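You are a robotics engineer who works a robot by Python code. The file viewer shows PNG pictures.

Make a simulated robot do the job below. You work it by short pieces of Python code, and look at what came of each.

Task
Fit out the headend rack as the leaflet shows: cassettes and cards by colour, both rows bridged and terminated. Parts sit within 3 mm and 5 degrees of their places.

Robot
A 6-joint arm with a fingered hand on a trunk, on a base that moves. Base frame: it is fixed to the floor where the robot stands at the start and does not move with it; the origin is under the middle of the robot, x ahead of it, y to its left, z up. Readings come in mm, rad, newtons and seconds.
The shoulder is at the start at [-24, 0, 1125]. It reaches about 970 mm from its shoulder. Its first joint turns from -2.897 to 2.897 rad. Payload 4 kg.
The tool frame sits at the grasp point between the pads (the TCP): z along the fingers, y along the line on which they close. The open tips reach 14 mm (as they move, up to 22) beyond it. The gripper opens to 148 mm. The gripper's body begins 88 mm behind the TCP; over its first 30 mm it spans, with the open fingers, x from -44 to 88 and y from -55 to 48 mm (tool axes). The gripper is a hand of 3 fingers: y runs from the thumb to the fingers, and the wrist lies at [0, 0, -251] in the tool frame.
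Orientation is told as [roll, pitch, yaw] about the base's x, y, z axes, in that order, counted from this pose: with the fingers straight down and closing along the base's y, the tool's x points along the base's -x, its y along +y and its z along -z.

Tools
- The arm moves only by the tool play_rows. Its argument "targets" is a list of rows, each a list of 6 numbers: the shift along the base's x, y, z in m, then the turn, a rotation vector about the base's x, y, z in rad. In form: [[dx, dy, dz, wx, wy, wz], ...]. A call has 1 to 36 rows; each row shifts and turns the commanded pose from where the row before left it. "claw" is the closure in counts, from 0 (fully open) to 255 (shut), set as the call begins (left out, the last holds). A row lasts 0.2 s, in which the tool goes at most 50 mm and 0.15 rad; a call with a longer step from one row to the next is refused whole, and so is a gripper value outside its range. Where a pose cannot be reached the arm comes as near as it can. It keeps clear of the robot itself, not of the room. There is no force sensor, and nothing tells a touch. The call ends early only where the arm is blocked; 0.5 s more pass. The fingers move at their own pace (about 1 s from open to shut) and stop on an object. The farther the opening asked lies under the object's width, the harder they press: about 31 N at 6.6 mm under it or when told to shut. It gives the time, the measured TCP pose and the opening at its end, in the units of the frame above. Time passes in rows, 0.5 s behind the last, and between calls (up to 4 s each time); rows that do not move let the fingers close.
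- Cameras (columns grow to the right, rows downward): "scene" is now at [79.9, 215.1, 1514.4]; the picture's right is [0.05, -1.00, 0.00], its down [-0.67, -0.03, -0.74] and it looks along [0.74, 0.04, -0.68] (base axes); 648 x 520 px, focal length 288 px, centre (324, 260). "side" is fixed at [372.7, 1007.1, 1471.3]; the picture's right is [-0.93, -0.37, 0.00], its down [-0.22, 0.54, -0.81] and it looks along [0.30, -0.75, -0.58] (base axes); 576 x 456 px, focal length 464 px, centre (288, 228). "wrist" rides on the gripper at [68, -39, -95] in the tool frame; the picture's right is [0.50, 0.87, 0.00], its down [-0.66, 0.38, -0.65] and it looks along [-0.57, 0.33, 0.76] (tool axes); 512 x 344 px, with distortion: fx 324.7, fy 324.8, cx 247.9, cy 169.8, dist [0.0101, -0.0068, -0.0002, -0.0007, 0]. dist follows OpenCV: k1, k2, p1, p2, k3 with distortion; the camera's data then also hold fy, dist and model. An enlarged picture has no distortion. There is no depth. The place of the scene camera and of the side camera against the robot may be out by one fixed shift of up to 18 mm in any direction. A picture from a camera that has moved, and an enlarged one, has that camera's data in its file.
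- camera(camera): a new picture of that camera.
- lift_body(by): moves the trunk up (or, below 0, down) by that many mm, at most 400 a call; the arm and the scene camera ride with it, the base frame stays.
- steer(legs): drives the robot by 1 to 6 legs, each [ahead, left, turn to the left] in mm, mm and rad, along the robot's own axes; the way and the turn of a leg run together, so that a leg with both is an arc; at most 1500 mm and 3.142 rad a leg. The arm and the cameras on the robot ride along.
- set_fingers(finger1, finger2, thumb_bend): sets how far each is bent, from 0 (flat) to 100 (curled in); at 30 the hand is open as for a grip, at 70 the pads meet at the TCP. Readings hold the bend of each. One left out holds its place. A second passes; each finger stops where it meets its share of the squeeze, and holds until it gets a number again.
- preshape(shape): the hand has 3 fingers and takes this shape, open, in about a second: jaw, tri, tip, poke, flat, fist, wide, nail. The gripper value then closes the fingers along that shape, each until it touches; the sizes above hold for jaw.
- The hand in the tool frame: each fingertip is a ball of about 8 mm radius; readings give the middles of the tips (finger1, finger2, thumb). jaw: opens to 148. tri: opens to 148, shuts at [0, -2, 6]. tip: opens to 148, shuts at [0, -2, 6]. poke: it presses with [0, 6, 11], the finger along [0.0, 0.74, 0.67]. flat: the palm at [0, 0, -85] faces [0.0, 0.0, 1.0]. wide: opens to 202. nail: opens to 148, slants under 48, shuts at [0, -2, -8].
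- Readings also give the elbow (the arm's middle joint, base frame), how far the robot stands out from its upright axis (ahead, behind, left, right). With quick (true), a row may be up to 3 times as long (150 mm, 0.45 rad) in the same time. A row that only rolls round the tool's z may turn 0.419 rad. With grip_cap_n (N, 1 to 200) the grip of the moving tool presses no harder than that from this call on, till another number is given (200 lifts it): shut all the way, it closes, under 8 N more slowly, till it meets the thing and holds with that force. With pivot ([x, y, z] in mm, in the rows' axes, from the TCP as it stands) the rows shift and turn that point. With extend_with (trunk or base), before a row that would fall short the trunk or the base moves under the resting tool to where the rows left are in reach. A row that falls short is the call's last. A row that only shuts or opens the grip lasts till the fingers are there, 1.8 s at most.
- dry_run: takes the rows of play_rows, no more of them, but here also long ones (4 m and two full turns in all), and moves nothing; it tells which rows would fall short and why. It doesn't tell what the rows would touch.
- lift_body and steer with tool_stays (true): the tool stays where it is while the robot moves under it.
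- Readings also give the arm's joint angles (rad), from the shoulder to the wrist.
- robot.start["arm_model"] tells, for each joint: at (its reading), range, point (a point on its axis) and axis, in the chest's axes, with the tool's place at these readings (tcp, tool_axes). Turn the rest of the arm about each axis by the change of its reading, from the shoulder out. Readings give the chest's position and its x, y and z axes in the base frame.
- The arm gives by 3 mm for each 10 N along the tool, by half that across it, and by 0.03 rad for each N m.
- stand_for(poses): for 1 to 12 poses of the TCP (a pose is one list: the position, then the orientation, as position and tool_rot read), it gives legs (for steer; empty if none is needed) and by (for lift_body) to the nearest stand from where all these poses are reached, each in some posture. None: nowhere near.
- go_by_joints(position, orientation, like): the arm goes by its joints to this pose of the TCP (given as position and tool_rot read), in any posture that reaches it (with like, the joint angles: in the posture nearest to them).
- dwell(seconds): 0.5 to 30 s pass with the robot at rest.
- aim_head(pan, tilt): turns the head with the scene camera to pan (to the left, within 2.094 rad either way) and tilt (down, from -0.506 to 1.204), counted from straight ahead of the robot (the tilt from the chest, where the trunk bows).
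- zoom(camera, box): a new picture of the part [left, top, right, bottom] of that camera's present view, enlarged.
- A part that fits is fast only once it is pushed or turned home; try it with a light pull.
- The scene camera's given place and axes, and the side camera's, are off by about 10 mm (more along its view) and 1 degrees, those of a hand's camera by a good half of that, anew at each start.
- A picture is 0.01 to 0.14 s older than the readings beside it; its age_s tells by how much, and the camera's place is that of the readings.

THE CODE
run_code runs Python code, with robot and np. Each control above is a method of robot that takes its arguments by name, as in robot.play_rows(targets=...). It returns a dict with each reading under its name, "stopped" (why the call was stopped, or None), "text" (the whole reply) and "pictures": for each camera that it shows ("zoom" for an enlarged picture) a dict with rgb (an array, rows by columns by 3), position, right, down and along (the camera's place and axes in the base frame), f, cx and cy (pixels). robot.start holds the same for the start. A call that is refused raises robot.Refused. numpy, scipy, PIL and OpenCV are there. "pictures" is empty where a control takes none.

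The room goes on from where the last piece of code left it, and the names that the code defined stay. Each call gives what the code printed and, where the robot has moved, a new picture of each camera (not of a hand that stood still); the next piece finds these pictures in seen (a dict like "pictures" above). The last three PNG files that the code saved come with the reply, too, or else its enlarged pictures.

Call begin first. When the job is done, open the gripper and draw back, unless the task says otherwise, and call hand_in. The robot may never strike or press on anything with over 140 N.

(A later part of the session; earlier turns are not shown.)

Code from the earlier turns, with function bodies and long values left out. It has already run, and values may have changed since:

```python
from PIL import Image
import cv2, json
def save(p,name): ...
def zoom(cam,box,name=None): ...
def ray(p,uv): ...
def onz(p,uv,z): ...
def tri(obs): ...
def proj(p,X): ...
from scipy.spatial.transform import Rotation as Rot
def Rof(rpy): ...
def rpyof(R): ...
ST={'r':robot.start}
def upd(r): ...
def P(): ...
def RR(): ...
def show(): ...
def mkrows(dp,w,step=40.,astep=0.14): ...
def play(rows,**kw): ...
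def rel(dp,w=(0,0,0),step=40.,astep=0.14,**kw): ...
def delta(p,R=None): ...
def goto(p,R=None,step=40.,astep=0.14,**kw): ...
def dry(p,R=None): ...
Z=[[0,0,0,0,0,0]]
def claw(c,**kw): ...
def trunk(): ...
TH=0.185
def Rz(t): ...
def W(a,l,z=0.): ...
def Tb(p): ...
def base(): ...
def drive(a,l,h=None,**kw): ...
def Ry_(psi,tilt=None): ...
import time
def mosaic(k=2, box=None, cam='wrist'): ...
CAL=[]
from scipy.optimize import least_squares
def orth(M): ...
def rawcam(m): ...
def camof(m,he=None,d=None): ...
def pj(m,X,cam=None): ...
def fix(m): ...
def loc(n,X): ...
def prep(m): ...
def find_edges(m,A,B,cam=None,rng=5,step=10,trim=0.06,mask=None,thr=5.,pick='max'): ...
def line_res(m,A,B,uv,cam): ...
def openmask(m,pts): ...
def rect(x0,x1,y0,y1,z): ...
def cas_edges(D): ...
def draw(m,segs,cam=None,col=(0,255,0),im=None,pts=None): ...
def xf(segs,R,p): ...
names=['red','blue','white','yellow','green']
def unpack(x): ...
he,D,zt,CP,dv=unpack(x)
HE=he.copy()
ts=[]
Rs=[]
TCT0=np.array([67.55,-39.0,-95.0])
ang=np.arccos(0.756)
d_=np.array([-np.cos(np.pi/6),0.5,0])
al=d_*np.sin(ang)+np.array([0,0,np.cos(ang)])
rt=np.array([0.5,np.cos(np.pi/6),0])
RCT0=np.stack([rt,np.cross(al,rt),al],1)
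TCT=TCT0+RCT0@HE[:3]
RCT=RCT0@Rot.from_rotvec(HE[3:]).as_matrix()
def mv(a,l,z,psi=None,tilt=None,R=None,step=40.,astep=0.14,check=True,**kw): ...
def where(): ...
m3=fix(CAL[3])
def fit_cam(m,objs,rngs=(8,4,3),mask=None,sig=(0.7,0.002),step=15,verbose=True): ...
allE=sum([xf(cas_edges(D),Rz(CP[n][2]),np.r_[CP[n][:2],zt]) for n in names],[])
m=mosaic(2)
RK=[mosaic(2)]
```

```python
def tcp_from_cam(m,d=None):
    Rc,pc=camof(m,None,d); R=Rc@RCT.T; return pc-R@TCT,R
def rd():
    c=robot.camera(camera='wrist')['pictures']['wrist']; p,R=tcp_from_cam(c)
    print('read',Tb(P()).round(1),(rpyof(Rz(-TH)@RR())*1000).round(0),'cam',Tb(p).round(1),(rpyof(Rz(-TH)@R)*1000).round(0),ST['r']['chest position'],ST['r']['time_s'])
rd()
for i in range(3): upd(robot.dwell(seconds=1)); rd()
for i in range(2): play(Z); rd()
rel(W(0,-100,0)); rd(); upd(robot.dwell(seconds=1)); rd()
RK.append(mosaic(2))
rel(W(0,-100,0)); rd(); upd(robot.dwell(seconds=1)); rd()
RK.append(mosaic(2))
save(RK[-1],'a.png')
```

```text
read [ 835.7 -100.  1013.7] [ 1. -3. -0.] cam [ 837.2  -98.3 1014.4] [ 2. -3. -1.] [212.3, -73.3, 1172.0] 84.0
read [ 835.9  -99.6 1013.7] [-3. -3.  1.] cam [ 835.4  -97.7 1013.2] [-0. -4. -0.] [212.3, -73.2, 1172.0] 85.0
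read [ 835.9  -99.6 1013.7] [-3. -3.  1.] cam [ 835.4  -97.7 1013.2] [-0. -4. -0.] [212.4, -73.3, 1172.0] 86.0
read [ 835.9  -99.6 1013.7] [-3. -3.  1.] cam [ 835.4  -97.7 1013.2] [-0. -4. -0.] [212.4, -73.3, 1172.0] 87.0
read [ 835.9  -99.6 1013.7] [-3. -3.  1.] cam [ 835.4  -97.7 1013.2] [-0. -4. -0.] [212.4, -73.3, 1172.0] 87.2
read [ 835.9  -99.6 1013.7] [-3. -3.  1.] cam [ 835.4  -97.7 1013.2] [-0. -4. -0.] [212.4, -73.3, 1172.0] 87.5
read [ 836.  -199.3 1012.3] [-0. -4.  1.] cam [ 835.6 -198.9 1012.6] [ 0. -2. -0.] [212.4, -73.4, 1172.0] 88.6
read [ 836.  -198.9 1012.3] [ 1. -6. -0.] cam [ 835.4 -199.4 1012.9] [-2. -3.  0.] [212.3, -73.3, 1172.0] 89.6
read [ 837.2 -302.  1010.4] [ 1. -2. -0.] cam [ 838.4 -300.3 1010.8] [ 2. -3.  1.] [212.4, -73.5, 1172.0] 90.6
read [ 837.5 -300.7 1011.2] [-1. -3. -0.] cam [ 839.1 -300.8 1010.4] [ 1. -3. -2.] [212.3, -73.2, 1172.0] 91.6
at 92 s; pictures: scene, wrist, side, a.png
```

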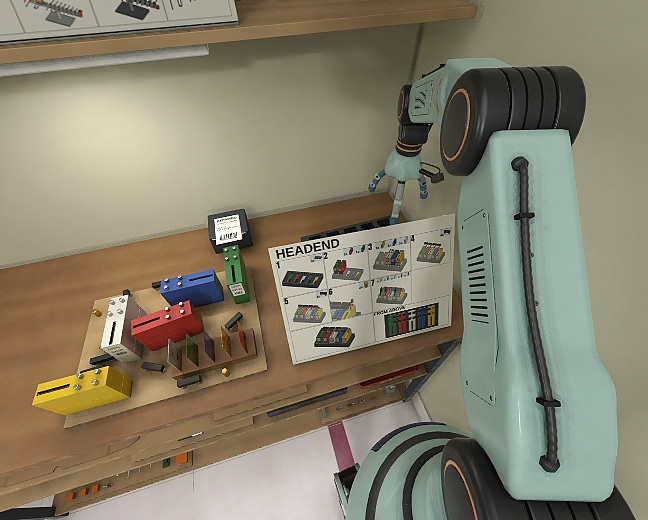

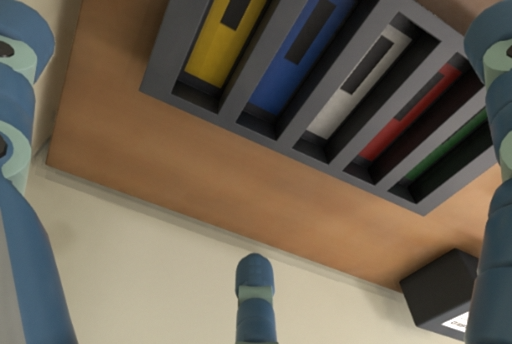

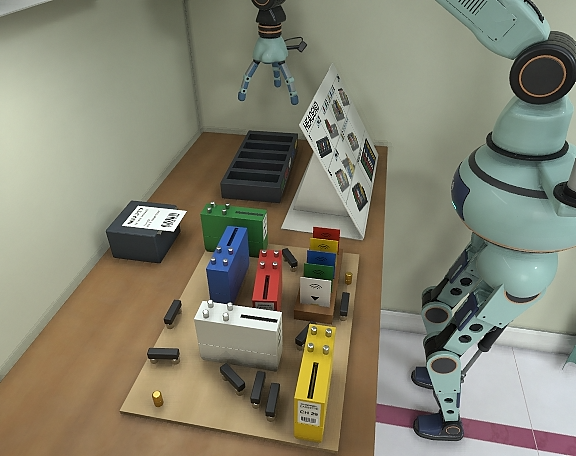

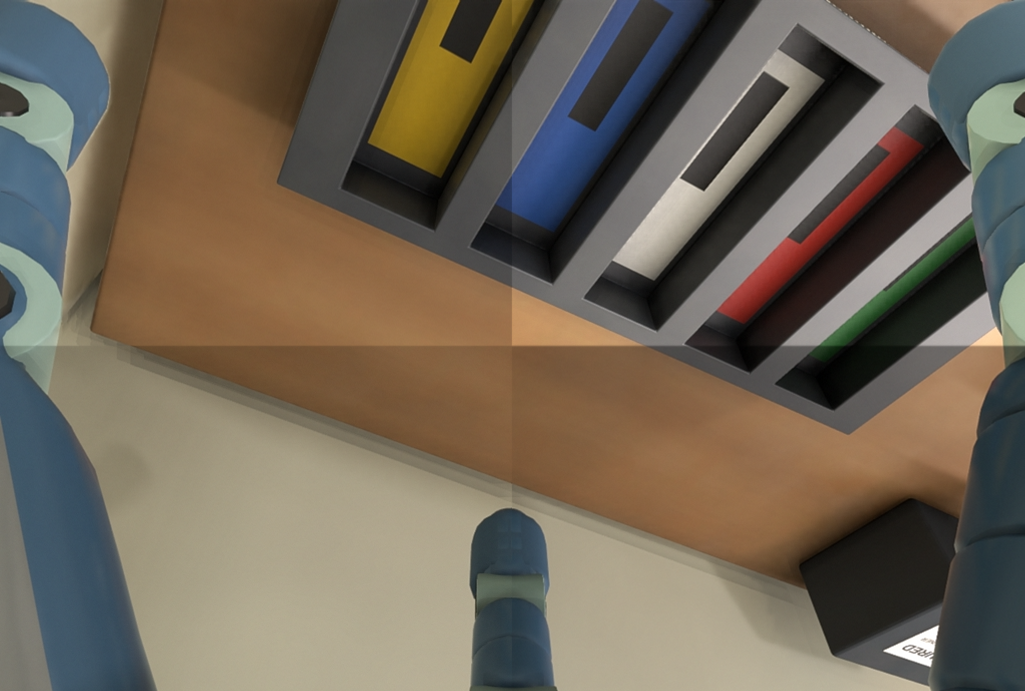

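```python
mv(860,-200,1000,0.0); RK.append(mosaic(2)); where()
mv(860,-130,1000,-1.3); RK.append(mosaic(2)); where()
mv(860,-130,1000,-2.4); RK.append(mosaic(2)); where()
mv(860,-200,990,-np.pi); RK.append(mosaic(2)); where()
mv(860,-80,990,-np.pi); RK.append(mosaic(2)); where()
save(RK[4],'a.png');save(RK[6],'b.png');save(RK[7],'c.png')
```

```text
T [ 860.7 -192.2 1000.9] rpy [-0.003 -0.003  0.   ] w 147.5 q [0.14, 0.822, 0.0, 1.159, 0.007, 1.091, -1.703] t 92.6
T [ 860.4 -134.8 1001.6] rpy [ 0.003  0.003 -1.295] w 147.5 q [0.051, 0.808, 0.0, 1.187, 0.007, 1.08, -0.319] t 95.0
T [ 860.  -132.   998.5] rpy [-0.001  0.    -2.401] w 147.5 q [0.045, 0.81, 0.0, 1.189, 0.003, 1.077, 0.796] t 97.1
T [ 859.3 -200.5  990.2] rpy [-0.004  0.005  3.14 ] w 147.5 q [0.154, 0.834, 0.0, 1.168, 0.016, 1.066, 1.421] t 98.6
T [858.9 -80.4 988.7] rpy [ 0.005 -0.004 -3.141] w 147.5 q [-0.04, 0.824, 0.0, 1.192, -0.009, 1.063, 1.625] t 99.9
at 100 s; pictures: scene, wrist, side, a.png, b.png, c.png
```

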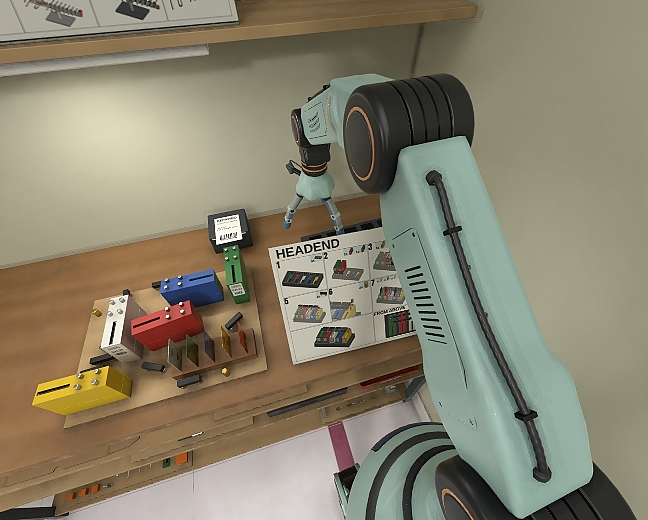

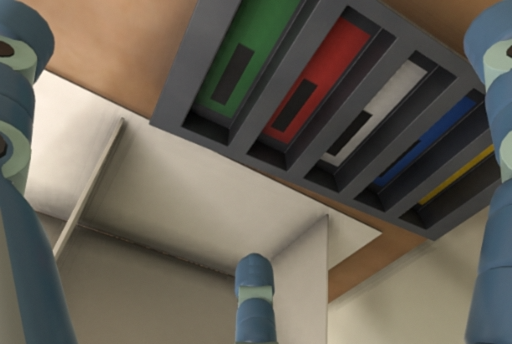

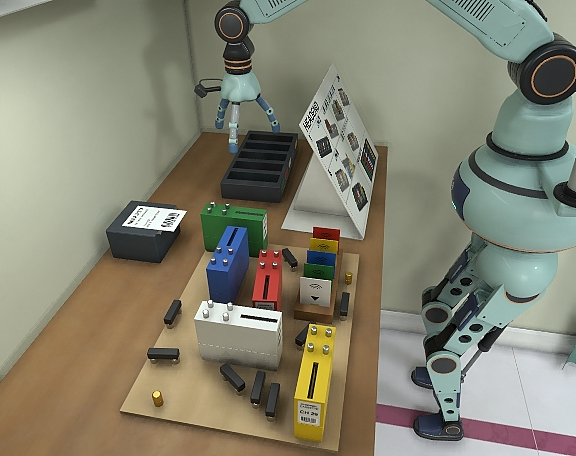

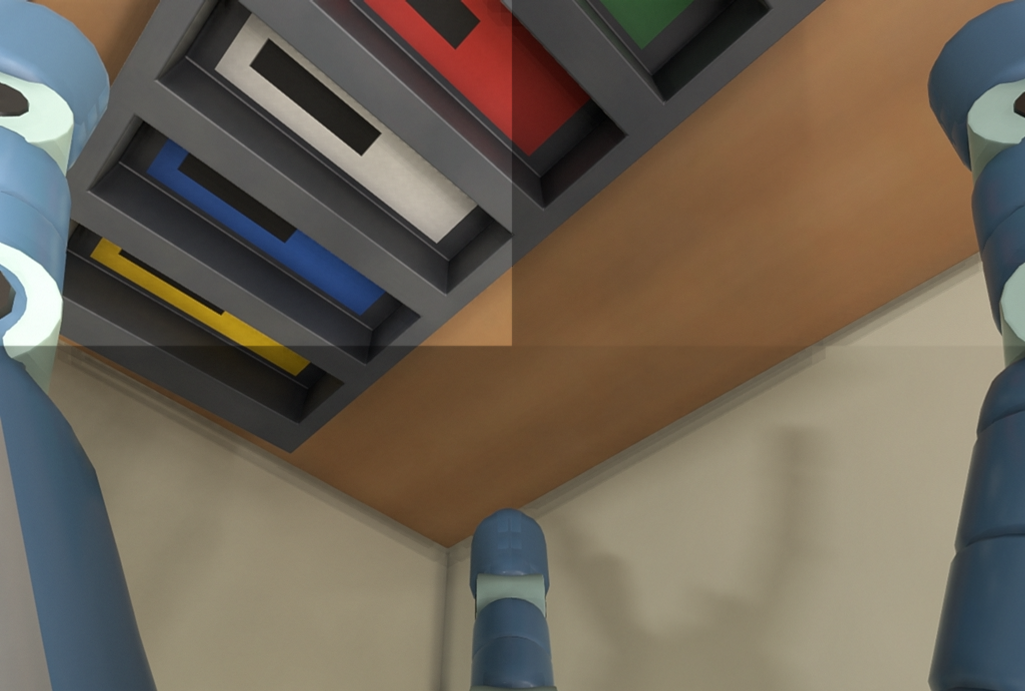

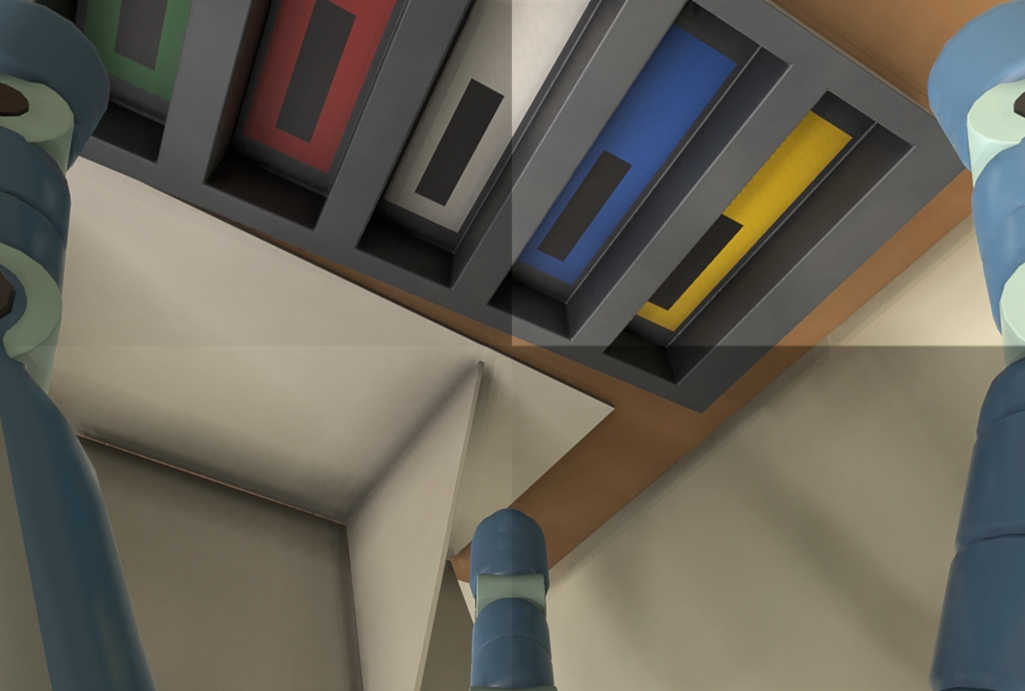

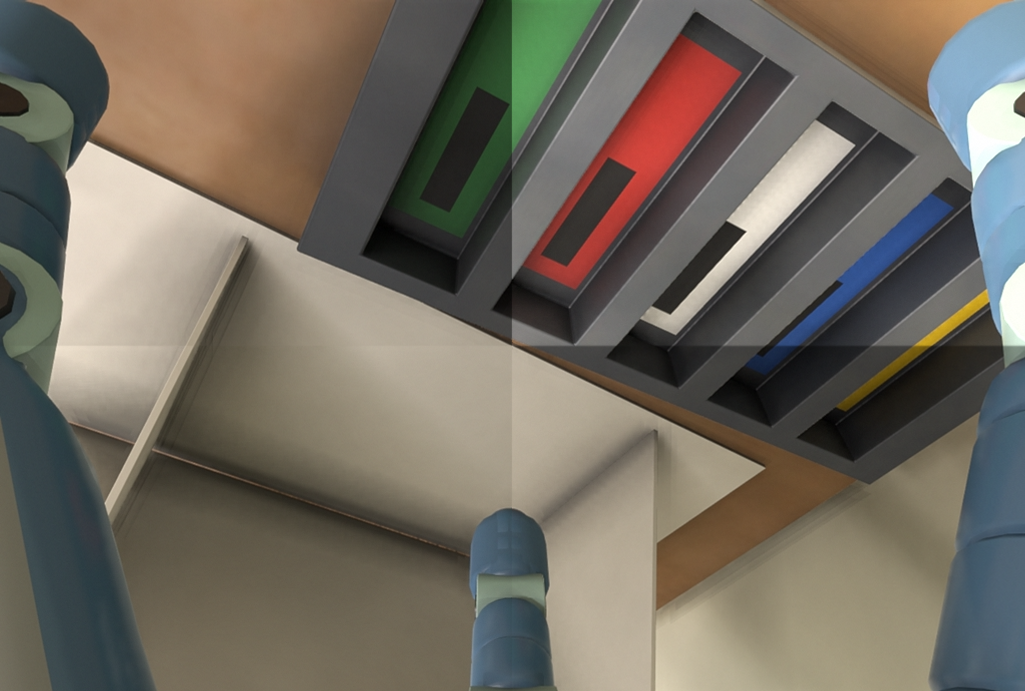

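```python
# rack params: cx,cy,yaw,ztop, outerL(x), outerW(y), bayL, bayW, pitch
def rack_pt(K,i,sx,sy):
    if i is None: l=np.array([sx*K[4]/2,sy*K[5]/2,0])
    else: l=np.array([sx*K[6]/2,(2-i)*K[8]+sy*K[7]/2,0])
    return np.array([K[0],K[1],K[3]])+Rz(K[2])@l
pk=[(7,None,-1,1,297,251),(7,None,-1,-1,870,484),(7,0,-1,1,360,253),(7,0,-1,-1,456,294),(7,1,-1,1,490,310),(7,1,-1,-1,576,346),(7,1,1,1,693,12),(7,1,1,-1,796,77),(7,2,1,1,833,101),(7,2,1,-1,918,156),(7,4,-1,1,795,436),(7,4,-1,-1,854,461),
(2,None,1,-1,278,182),(2,None,1,1,850,435),(2,4,1,-1,341,188),(2,4,1,1,436,229),(2,2,1,-1,583,298),(2,2,1,1,657,331),(2,2,-1,-1,798,24),(2,2,-1,1,885,83),(2,0,1,-1,774,383),(2,0,1,1,835,410)]
s=least_squares(lambda K:np.concatenate([pj(RK[v],rack_pt(K,i,sx,sy))[0]-[u,vv] for v,i,sx,sy,u,vv in pk]),np.r_[W(850,-200)[:2],TH,865,160,320,135,44,58],x_scale='jac')
K=s.x;print(K,Tb([K[0],K[1],0]),K[2]-TH,np.std(s.fun))
def rack_edges(K,bays=range(5)):
    E=rect(-K[4]/2,K[4]/2,-K[5]/2,K[5]/2,0)
    for i in bays: E+=rect(-K[6]/2,K[6]/2,(2-i)*K[8]-K[7]/2,(2-i)*K[8]+K[7]/2,0)
    return xf(E,Rz(K[2]),np.array([K[0],K[1],K[3]]))
def seam(m,pts):
    H_,W_=m['rgb'].shape[:2]
    return (abs(pts[:,0]-512)<7)|(abs(pts[:,1]-345.5)<7) if W_>1000 and W_<1040 else np.zeros(len(pts),bool)
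def om(m,pts): return openmask(m,pts)|seam(m,pts)
V=CAL+RK
def unpack(x):
    return x[:6],x[6:11],x[11],{n:x[12+3*i:15+3*i] for i,n in enumerate(names)},x[27:36],x[36:].reshape(-1,6)
x=np.r_[HE,D,zt,np.concatenate([CP[n] for n in names]),K,np.zeros(6*len(V))]
def model(x):
    he,D,zt,CP,K,dv=unpack(x); return sum([xf(cas_edges(D),Rz(CP[n][2]),np.r_[CP[n][:2],zt]) for n in names],[])+rack_edges(K)
t0=time.time()
for it,rng in enumerate([6,3,2.5]):
    he,D,zt,CP,K,dv=unpack(x);obs=[];E=model(x)
    for v,m in enumerate(V):
        cam=camof(m,he,dv[v])
        for k,(A,B) in enumerate(E):
            if (k>=40)!=(v>=len(CAL)): continue
            uv=find_edges(m,A,B,cam,rng=rng,step=25,mask=om,thr=3)
            if len(uv): obs.append((v,k,uv))
    vi=np.concatenate([[v]*len(uv) for v,k,uv in obs]);ki=np.concatenate([[k]*len(uv) for v,k,uv in obs]);UV=np.concatenate([o[2] for o in obs])
    nrm=np.stack([(UV[:,0]-np.array([m['cx'] for m in V])[vi]),(UV[:,1]-np.array([m['cy'] for m in V])[vi]),np.array([m['f'] for m in V])[vi]],1)
    RAW=[rawcam(m) for m in V]
    def res(x):
        he,D,zt,CP,K,dv=unpack(x);E=np.array(model(x));C=[camof(m,he,dv[v]) for v,m in enumerate(V)]
        Rc=np.array([c[0] for c in C])[vi];pc=np.array([c[1] for c in C])[vi]
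        n=np.einsum('nij,ni->nj',Rc,np.cross(E[ki,0]-pc,E[ki,1]-pc))
        r=(n*nrm).sum(1)/np.hypot(n[:,0],n[:,1])
        r=np.sign(r)*np.sqrt(np.log1p((r/0.6)**2))*0.6
        return np.r_[r,(dv[:,:3]/0.6).ravel(),(dv[:,3:]/0.0013).ravel()]
    s=least_squares(res,x,x_scale='jac',max_nfev=8);x=s.x
    print(it,len(UV),np.median(abs(s.fun[:len(UV)])),x[:12],x[27:36],time.time()-t0)
he,D,zt,CP,K,dv=unpack(x);print(he[3:]*1000);print(np.c_[dv[:,:3],dv[:,3:]*1000].round(1));print(Tb([K[0],K[1],0]),K[2]-TH)
Image.fromarray(draw(RK[7],rack_edges(K),camof(RK[7],he,dv[-1]))).save('a.png')
```

```text
[866.085 -39.726   0.221 863.265 150.584 319.455 131.577  42.008  58.032] [ 843.999 -198.362    0.   ] 0.03566369711763426 1.4099640085869758
0 2777 0.22288678085121083 [ -4.114  -1.378   4.209  -0.001   0.004  -0.004 130.614  40.009 -62.312  -3.873   7.176 923.99 ] [865.764 -40.227   0.22  863.688 151.796 319.718 131.634  41.514  57.97 ] 8.774388790130615
1 2770 0.19066107486872025 [ -4.001   0.079   2.458  -0.001   0.004  -0.005 130.433  39.96  -62.224  -3.884   7.155 926.511] [865.747 -40.242   0.221 865.796 151.905 319.888 131.718  41.502  57.989] 18.407435178756714
2 2768 0.18294060365734927 [ -4.005   0.066   2.496  -0.001   0.004  -0.004 130.442  39.964 -62.233  -3.891   7.157 926.462] [865.744 -40.254   0.221 865.714 151.936 319.95  131.747  41.492  57.991] 27.11360764503479
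[-0.766  3.721 -4.445]
[[ 0.5 -0.  -0.5  0.1  1.1 -1. ]
 [-0.1  0.3  0.2  0.7  0.2 -0.5]
 [ 0.2 -0.  -0.3 -0.1 -0.   0.5]
 [ 0.1  0.4  0.4  0.5 -0.3  0.4]
 [-0.4  0.1 -0.7  0.5  0.7  0.5]
 [-0.4  0.9  0.3  0.8  0.3 -0.8]
 [-0.4 -0.2 -0.8 -0.5 -0.2  1.5]
 [-0.  -0.3 -0.3  0.4 -0.1  0.3]
 [ 0.8  0.5  0.2  1.5 -0.2  1.5]
 [ 0.4 -0.4 -0.3 -0.5  0.  -2.2]
 [ 0.7 -0.3  0.3 -0.5 -1.  -0.4]
 [-0.5 -0.6  0.6 -1.  -0.1 -0.6]
 [-0.1 -0.5  1.   0.2 -0.4 -0. ]
 [-0.7  0.1 -0.1  0.2  0.5  1.1]
 [-0.7 -0.2 -1.  -0.5  1.3  0.7]
 [ 0.2  0.3 -0.5  0.5  0.2 -0.3]
 [-0.   0.  -0.9 -0.3  0.3  1.1]
 [ 0.5 -0.2  0.4  0.1 -0.3 -0.1]
 [ 0.1 -0.1  0.3 -1.  -0.3  0.1]
 [ 0.1  0.1 -0.1 -0.1 -0.1 -0.5]
 [-0.4 -0.5 -0.  -0.2  0.3 -0.8]
 [ 0.2  0.5  1.7 -1.5  0.9 -0.4]]
[ 843.566 -198.818    0.   ] 0.03558969068819717
at 100 s; pictures: a.png
```

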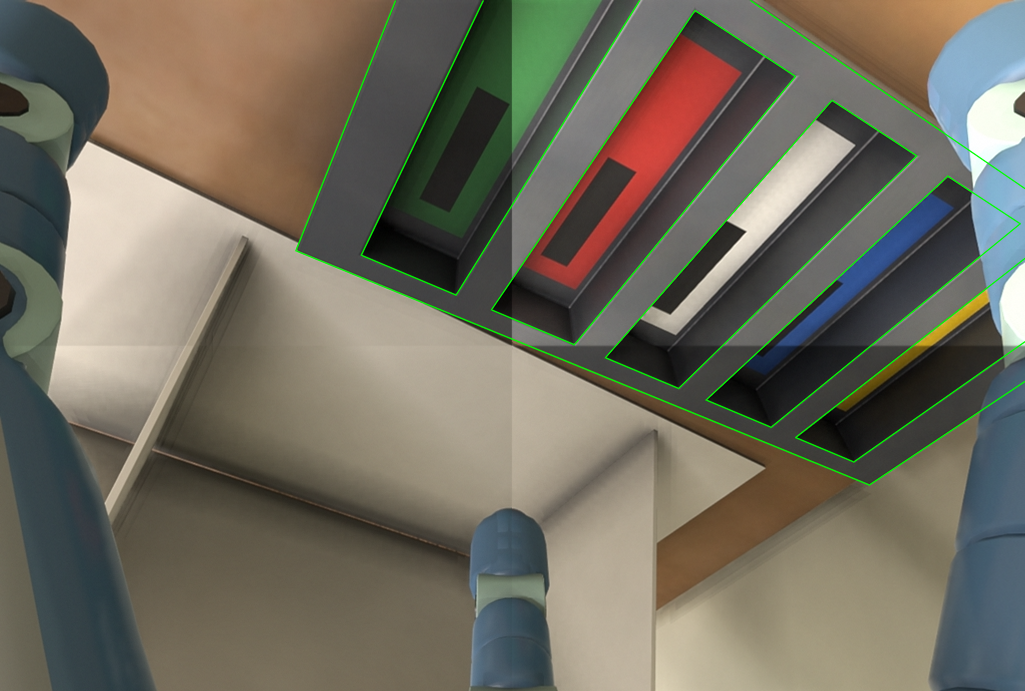

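```python
HE=he.copy(); TCT=TCT0+RCT0@HE[:3]; RCT=RCT0@Rot.from_rotvec(HE[3:]).as_matrix(); print(TCT)
D=np.array([130.2,40.0,-62.2,-3.9,7.16]); K0=K.copy()
CMD={}
def meas():
    c=robot.camera(camera='wrist')['pictures']['wrist']; p,R=tcp_from_cam(c)
    return (p+P())/2,orth(R+RR())
def sync():
    upd(robot.dwell(seconds=0.8)); CMD['p'],CMD['R']=meas()
def srows(dp,w,step=40.,astep=0.14,settle=2):
    dp=np.array(dp,float);w=np.array(w,float)
    need=max(np.linalg.norm(dp)/step,np.linalg.norm(w)/astep)
    if need<=0.25: wt=np.array([1.])
    else:
        n=2
        while True:
            i=np.arange(n); wt=np.minimum(1,np.minimum(i+1,n-i)/3.)
            if wt.sum()>=need: break
            n+=1
        wt=wt/wt.sum()
    return [list(map(float,list(dp*k/1000)+list(w*k))) for k in wt]+Z*settle
def nudge(dp,w=(0,0,0),step=40.,astep=0.14,settle=2,**kw):
    r=play(srows(dp,w,step,astep,settle),**kw)
    CMD['p']=CMD['p']+np.array(dp,float); CMD['R']=Rot.from_rotvec(w).as_matrix()@CMD['R']
    if r['stopped']: print(r['text']); sync(); raise RuntimeError('stopped')
    return r
def go(p,R=None,check=True,**kw):
    dp=np.array(p,float)-CMD['p']; w=np.zeros(3) if R is None else Rot.from_matrix(R@CMD['R'].T).as_rotvec()
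    if check:
        t=robot.dry_run(targets=[list(map(float,list(dp/1000)+list(w)))])['text']
        if not t.startswith('every'): print(t); raise RuntimeError('unreachable')
    return nudge(dp,w,**kw)
def mv(a,l,z,psi=None,tilt=None,**kw): return go(W(a,l,z),None if psi is None else Ry_(psi,tilt),**kw)
def walk(a,l,**kw):
    r=drive(a,l,**kw); sync(); return r
sync()
mv(850,100,1020,-1.6); where()
mv(816,177,1010,0.0); where()
r=claw(108); print(r['width'],r['fingertips'])
r=play(Z*3); print(r['width'],r['fingertips'])
m=mosaic(2); save(m,'a.png')
zoom('side',[180,100,330,260],'b.png')
```

```text
[ 64.089 -41.626 -93.156]
T [ 851.9  100.4 1018.9] rpy [ 0.003  0.005 -1.6  ] w 147.5 q [-0.318, 0.874, 0.0, 1.004, -0.021, 1.197, 0.363] t 104.0
T [ 818.4  179.5 1010.6] rpy [ 0.002  0.002 -0.   ] w 147.5 q [-0.449, 0.881, 0.0, 1.023, -0.031, 1.176, -1.101] t 107.2
85.6 [[43.0, 24.5, 5.5], [-42.6, 24.5, 5.9], [0.1, -52.0, 6.5]]
85.2 [[44.5, 25.5, 5.9], [-42.6, 24.5, 5.9], [-0.6, -51.7, 5.7]]
at 110 s; pictures: scene, wrist, side, a.png, b.png
```

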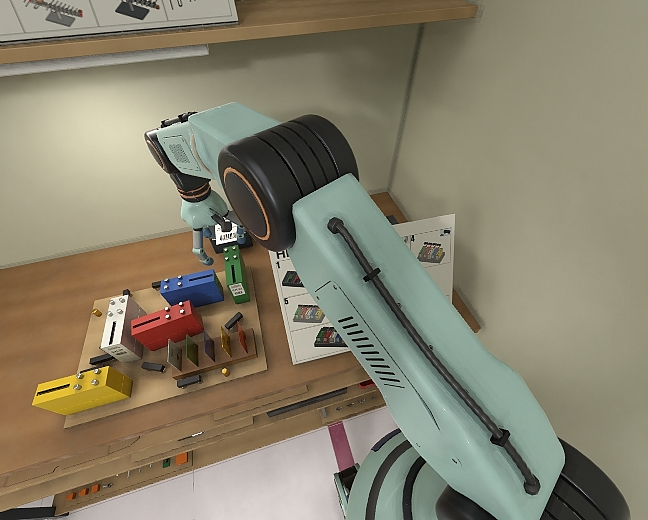

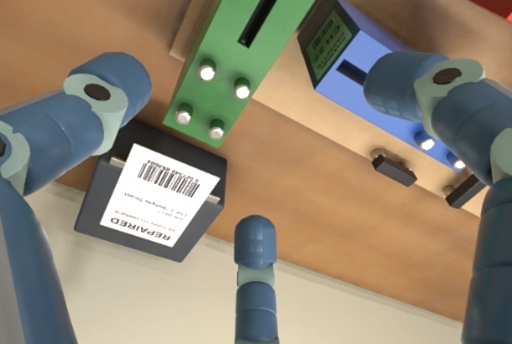

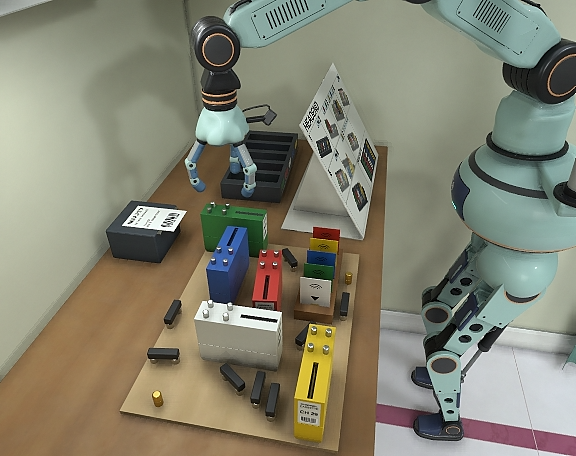

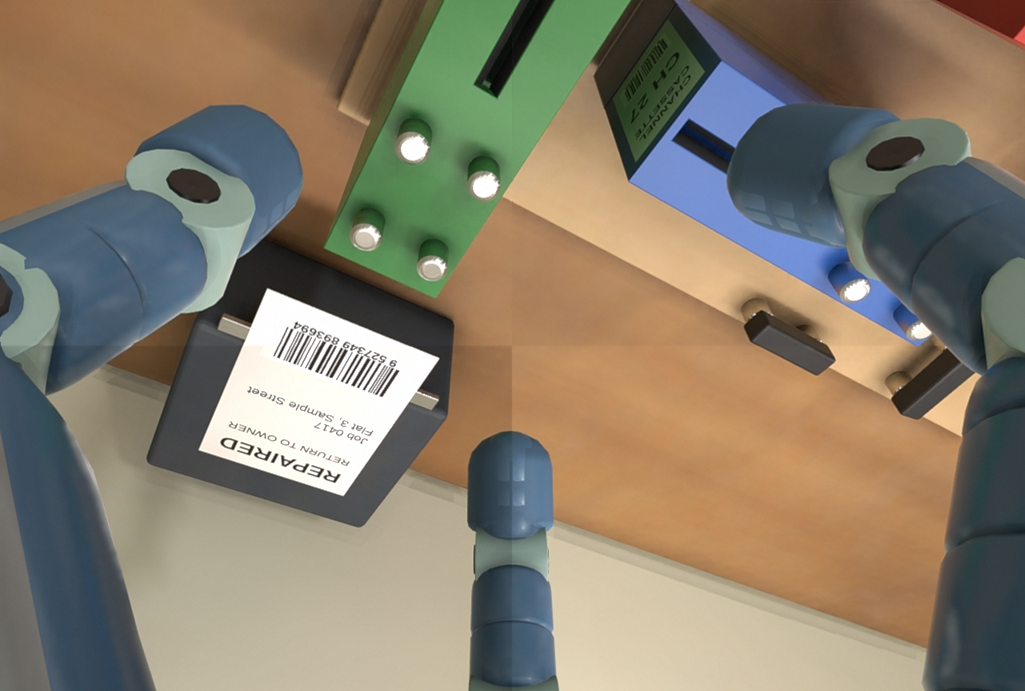

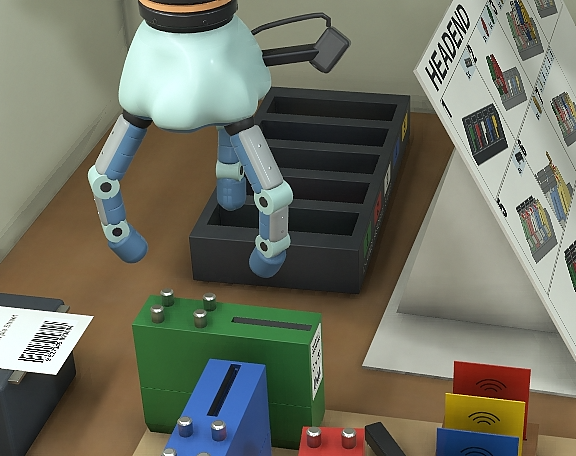

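```python
TC=(RCT,TCT)
def draw_tips(m,im=None,rad=8):
    im=m['rgb'].copy() if im is None else im
    for t in m['tips']:
        c=RCT.T@(t-TCT); n=c/np.linalg.norm(c); u=np.cross(n,[0,1,0]);u/=np.linalg.norm(u);v=np.cross(n,u)
        X=np.array([t+RCT@(rad*(np.cos(a)*u+np.sin(a)*v)) for a in np.linspace(0,2*np.pi,40)])
        cv2.polylines(im,[(pj(m,X,TC)*16).astype(np.int32)],True,(255,255,0),1,cv2.LINE_AA,4)
    return im
def casW(n): return xf(cas_edges(D),Rz(CP[n][2]),np.r_[CP[n][:2],zt])
d=fit_cam(m,casW('green')+casW('blue'),mask=seam)
print(Tb(tcp_from_cam(m,d)[0]),Tb(CMD['p']),{n:Tb(np.r_[c[:2],zt]).round(1) for n,c in CP.items()})
Image.fromarray(draw_tips(m,draw(m,casW('green')+casW('blue'),camof(m,None,d)))).save('a.png')
```

```text
cam d [ 1.84 -0.24  0.25] [-0.6 -1.8 -1.3] n 113 med 0.32
[ 818.865  179.192 1010.507] [ 816.  177. 1010.] {'red': array([703.3, 339.6, 926.5]), 'blue': array([793.4, 282.4, 926.5]), 'white': array([726.6, 443.2, 926.5]), 'yellow': array([594.9, 503.7, 926.5]), 'green': array([815.8, 167.8, 926.5])}
at 110 s; pictures: a.png
```

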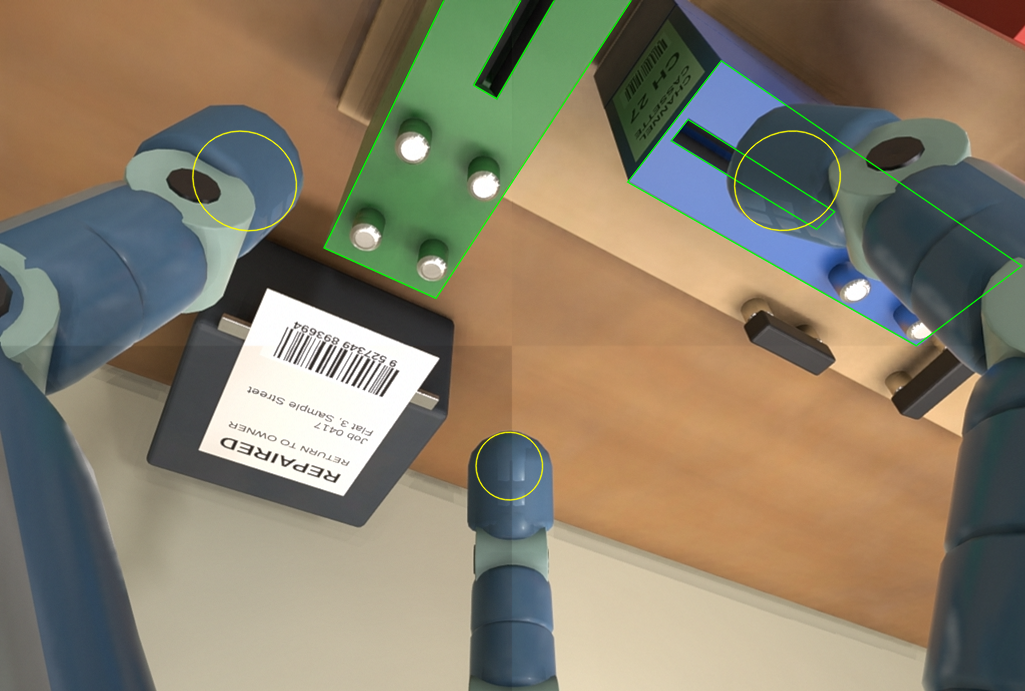

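```python
def tips(): 
    t=np.array(ST['r']['fingertips']); return 'r1 %.1f r2 %.1f rt %.1f z %s w %.1f'%(np.hypot(*t[0,:2]),np.hypot(*t[1,:2]),-t[2,1],t[:,2],ST['r']['width'])
for c in [115,122,130,140,160,180,190,200,210,220,230,240,250,230,210,190,160,120]:
    claw(c); a=tips(); play(Z*3); print(c,a,'|',tips())
```

```text
115 r1 48.9 r2 48.8 rt 48.1 z [6.4 6.1 6.4] w 80.6 | r1 48.9 r2 48.8 rt 48.1 z [6.4 6.1 6.4] w 80.7
122 r1 45.6 r2 44.7 rt 44.6 z [6.3 6.2 6.8] w 74.4 | r1 45.7 r2 46.1 rt 45.5 z [6.8 6.3 5.3] w 77.0
130 r1 43.8 r2 44.2 rt 44.1 z [5.9 5.6 5.6] w 71.7 | r1 43.8 r2 44.2 rt 44.1 z [5.9 5.6 5.6] w 72.0
140 r1 40.5 r2 40.8 rt 41.2 z [5.4 5.7 5.6] w 65.7 | r1 41.2 r2 41.9 rt 42.2 z [5.8 6.5 5.4] w 66.4
160 r1 36.4 r2 34.4 rt 36.1 z [5.8 6.1 6.8] w 55.9 | r1 36.4 r2 34.4 rt 36.1 z [5.8 6.1 6.8] w 56.0
180 r1 24.1 r2 24.3 rt 25.6 z [4.8 5.4 4.9] w 38.7 | r1 30.3 r2 29.2 rt 30.3 z [6.  5.6 6.7] w 43.6
190 r1 18.1 r2 18.5 rt 20.2 z [3.2 3.6 3.1] w 33.4 | r1 27.3 r2 26.0 rt 28.2 z [6.  5.9 5.7] w 36.6
200 r1 23.0 r2 22.4 rt 23.0 z [5.8 5.9 6.5] w 29.6 | r1 24.5 r2 24.4 rt 24.6 z [6.  6.4 6.2] w 31.0
210 r1 10.1 r2 9.7 rt 14.0 z [0.1 0.9 3.2] w 24.2 | r1 20.1 r2 21.0 rt 20.9 z [4.9 6.7 5.8] w 27.6
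220 r1 16.6 r2 15.7 rt 16.6 z [5.5 5.1 5.9] w 18.3 | r1 18.6 r2 17.4 rt 18.0 z [5.8 6.2 6.2] w 19.6
230 r1 12.3 r2 12.5 rt 13.8 z [4.4 4.2 4.9] w 13.5 | r1 15.1 r2 15.6 rt 15.2 z [6.  5.8 6.2] w 13.6
240 r1 6.9 r2 7.8 rt 9.2 z [2.6 2.8 3.4] w 9.3 | r1 12.4 r2 11.5 rt 11.9 z [5.8 5.8 5.4] w 9.2
250 r1 7.8 r2 8.2 rt 8.1 z [5.1 5.3 5.2] w 4.1 | r1 9.5 r2 8.8 rt 10.6 z [6.5 5.9 5.8] w 2.5
230 r1 14.8 r2 14.2 rt 15.2 z [6.2 6.  5.8] w 13.5 | r1 14.8 r2 14.2 rt 15.2 z [6.2 6.  5.8] w 13.8
210 r1 19.5 r2 19.6 rt 20.8 z [5.3 5.9 6.4] w 25.1 | r1 20.7 r2 19.6 rt 20.8 z [6.4 5.9 6.4] w 25.2
190 r1 26.3 r2 26.3 rt 27.1 z [5.5 5.6 5.7] w 36.5 | r1 26.3 r2 26.3 rt 27.1 z [5.5 5.6 5.7] w 36.5
160 r1 35.6 r2 35.7 rt 36.4 z [6.3 6.  5.6] w 54.4 | r1 35.6 r2 35.7 rt 36.4 z [6.3 6.  5.6] w 54.4
120 r1 46.4 r2 47.4 rt 47.2 z [6.2 6.5 6. ] w 77.1 | r1 46.4 r2 47.4 rt 47.2 z [6.2 6.5 6. ] w 77.9
at 138 s; pictures: scene, wrist, side
```

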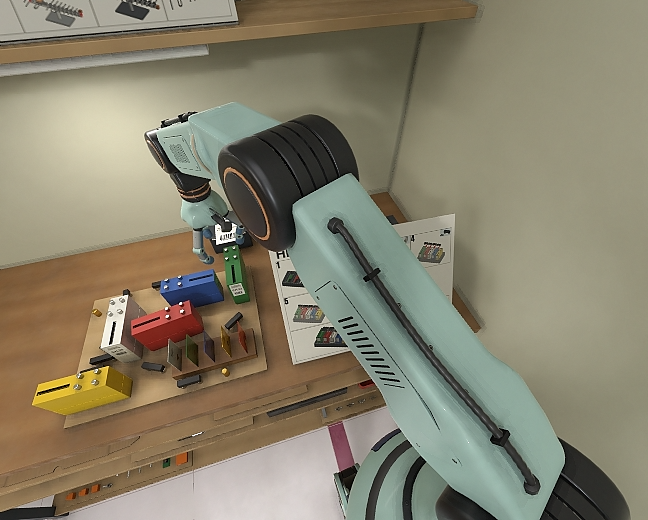

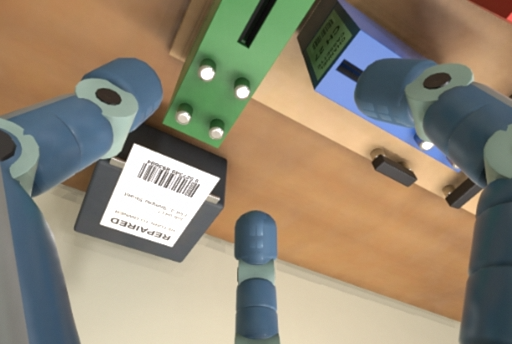

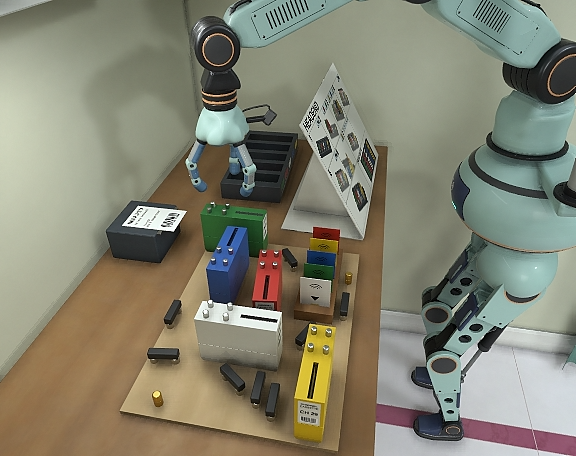

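```python
def fingermask(m,pts,rad=12.5):
    bad=seam(m,pts).copy()
    rays=np.c_[(pts[:,0]-m['cx'])/m['f'],(pts[:,1]-m['cy'])/m['f'],np.ones(len(pts))];rays/=np.linalg.norm(rays,axis=1)[:,None];rays=rays@RCT.T
    for t,e in zip(m['tips'],[np.array([.866,.5,0]),np.array([-.866,.5,0]),np.array([0,-1.,0])]):
        r=t@e; sl=np.clip((82-r)/74,0,1)
        poly=[t+e*1.5*sl-[0,0,1.5],t+e*(3+12*sl)+[0,0,-18],t+e*(-4+38*sl)+[0,0,-50],e*38+[0,0,-90]]
        C=np.concatenate([np.linspace(poly[i],poly[i+1],8) for i in range(3)])-TCT
        al=rays@C.T; d2=(C**2).sum(1)[None]-al**2
        bad|=((d2<rad**2)&(al>0)).any(1)
    return bad
def showmask(m,im=None):
    im=m['rgb'].copy() if im is None else im
    g=np.stack(np.meshgrid(np.arange(0,im.shape[1],10),np.arange(0,im.shape[0],10)),-1).reshape(-1,2).astype(float)
    for p in g[fingermask(m,g)]: cv2.circle(im,(int(p[0]),int(p[1])),1,(255,0,0),-1)
    return im
def locate(E,m=None,k=2,box=None,verbose=True,rngs=(12,5,3),sig=(1.0,0.0015)):
    m=mosaic(k,box) if m is None else m
    d=fit_cam(m,E,rngs=rngs,mask=fingermask,sig=sig,verbose=verbose); m['d']=d
    p,R=tcp_from_cam(m,d); return p,R,m
def servo(p,R,E,n=3,tol=0.35,atol=0.002,**kw):
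    for i in range(n+1):
        pt,Rt,m=locate(E,**kw); dp=p-pt; w=Rot.from_matrix(R@Rt.T).as_rotvec()
        print(' err',Tb(dp).round(2),(Tb(w)*1000).round(1))
        if i==n or (abs(dp).max()<tol and abs(w).max()<atol): return pt,Rt,m
        nudge(dp,w,settle=3)
def cas_grip(n,dx=0.,flip=False,depth=11.):
    yaw=CP[n][2]; R=Rof([0,0,yaw+(np.pi if flip else 0)])
    c=np.r_[CP[n][:2],zt]+Rz(yaw)@[dx,0,0]
    return c-R@np.array([0,-10.,6-depth]),R
claw(116)
pg,Rg=cas_grip('green',dx=-6)
go(pg+[0,0,35],Rg)
E=casW('green')+casW('blue')
pt,Rt,m=servo(pg+[0,0,35],Rg,E)
Image.fromarray(showmask(m,draw(m,E,camof(m,None,m['d'])))).save('a.png')
```

```text
cam d [0.21 0.72 0.23] [ 0.4  0.8 -1.3] n 136 med 0.18
 err [-1.55 -1.81 -1.27] [-0.6 -0.4  0.7]
cam d [ 1.33 -0.34  0.31] [ 0.1  0.6 -1.4] n 146 med 0.24
 err [-0.77  1.08  0.91] [-1.5 -1.7  0.5]
cam d [0.13 0.19 1.21] [ 0.1  1.2 -1.7] n 146 med 0.27
 err [-0.14 -0.18  0.03] [-1.6 -2.3  0.5]
cam d [0.15 0.18 1.21] [ 0.1  1.2 -1.7] n 146 med 0.28
 err [-0.17 -0.18  0.03] [-1.7 -2.2  0.5]
at 143 s; pictures: scene, wrist, side, a.png
```

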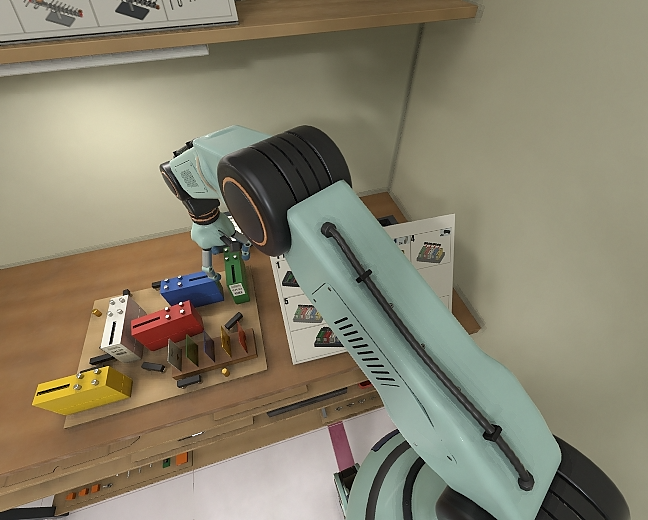

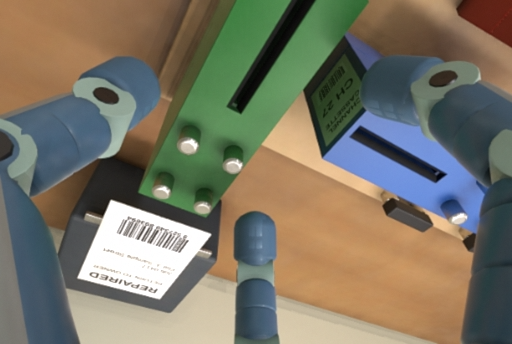

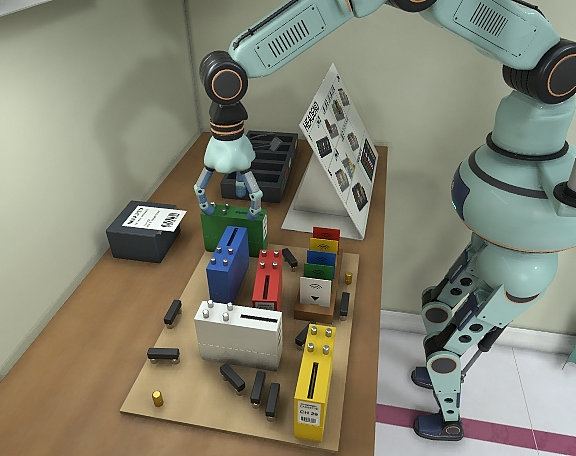

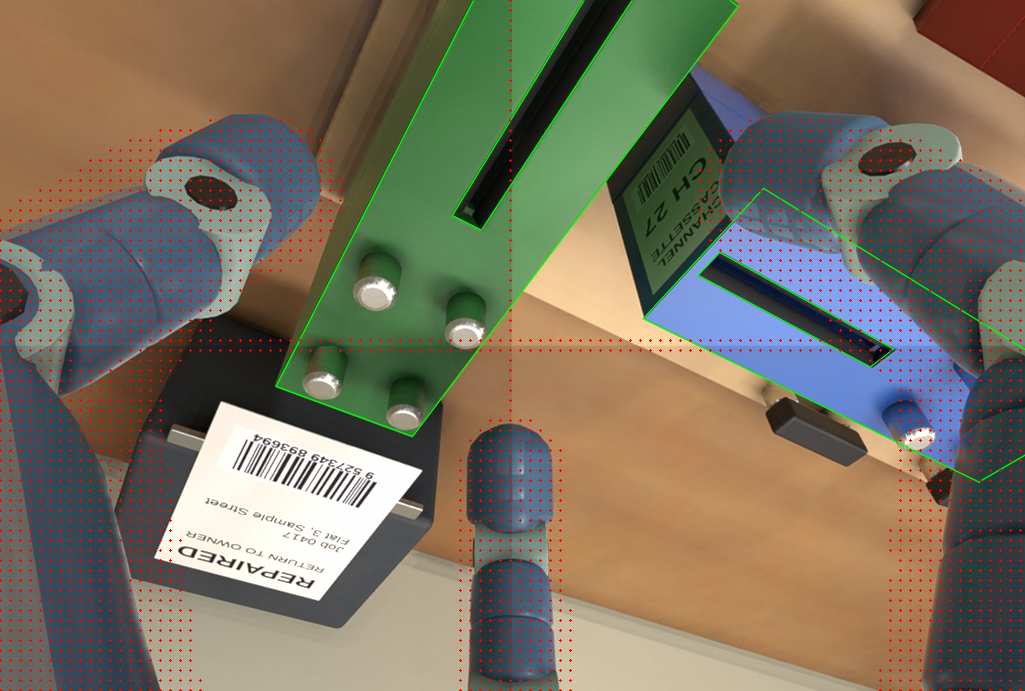

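```python
nudge([0,0,-35],step=12)
pt,Rt,m=locate(E); print(Tb(pg-pt)); save(m,'a.png')
def fit_obj(m,Eo,R,p,rngs=(14,6,3),sig=(3.,0.03),cam=TC,mask=fingermask,step=15,verbose=True,thr=4.,piv=None):
    # pose (R,p) of an object in the frame in which cam is given
    d=np.zeros(6)
    def pose(d): return Rot.from_rotvec(d[3:]).as_matrix()@R,p+d[:3]
    sg=np.r_[np.broadcast_to(sig[0],3),np.broadcast_to(sig[1],3)]
    for rng in rngs:
        obs=[(k,find_edges(m,A,B,cam,rng=rng,step=step,mask=mask,thr=thr)) for k,(A,B) in enumerate(xf(Eo,*pose(d)))];obs=[o for o in obs if len(o[1])]
        def res(d):
            E=xf(Eo,*pose(d));r=np.concatenate([line_res(m,*E[k],uv,cam) for k,uv in obs]);sc=max(0.6,rng/5)
            return np.r_[np.sign(r)*np.sqrt(np.log1p((r/sc)**2))*sc,d/sg*0.5]
        s=least_squares(res,d,x_scale='jac');d=s.x
    m['pts']=np.concatenate([o[1] for o in obs])
    if verbose: print('obj d',d[:3].round(2),(d[3:]*1000).round(1),'n',len(s.fun)-6,'med',np.median(abs(s.fun[:-6])).round(2))
    return pose(d)
r=play(Z*6,claw=255,grip_cap_n=20); print(tips(),r['fingertips'],r['bend'])
m=mosaic(2)
Ro=Rt.T@Rz(CP['green'][2]); po=Rt.T@(np.r_[CP['green'][:2],zt]-pt); print(po)
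Ro,po=fit_obj(m,cas_edges(D),Ro,po); print(po)
Image.fromarray(draw_tips(m,draw(m,xf(cas_edges(D),Ro,po),TC))).save('b.png')
```

```text
cam d [0.21 0.31 0.21] [-1.6  1.  -0.5] n 174 med 0.38
[1.087 0.039 0.17 ]
r1 25.8 r2 35.1 rt 38.2 z [8.2 5.6 7.1] w 48.8 [[21.4, 14.5, 8.2], [-30.4, 17.5, 5.6], [-0.1, -38.2, 7.1]] [60.0, 55.0, 55.0]
[-7.073 -9.968 -5.172]
obj d [-0.35 -1.34  0.03] [ 6.7 -3.3 -3.1] n 115 med 0.26
[ -7.419 -11.309  -5.14 ]
at 147 s; pictures: scene, wrist, side, a.png, b.png
```

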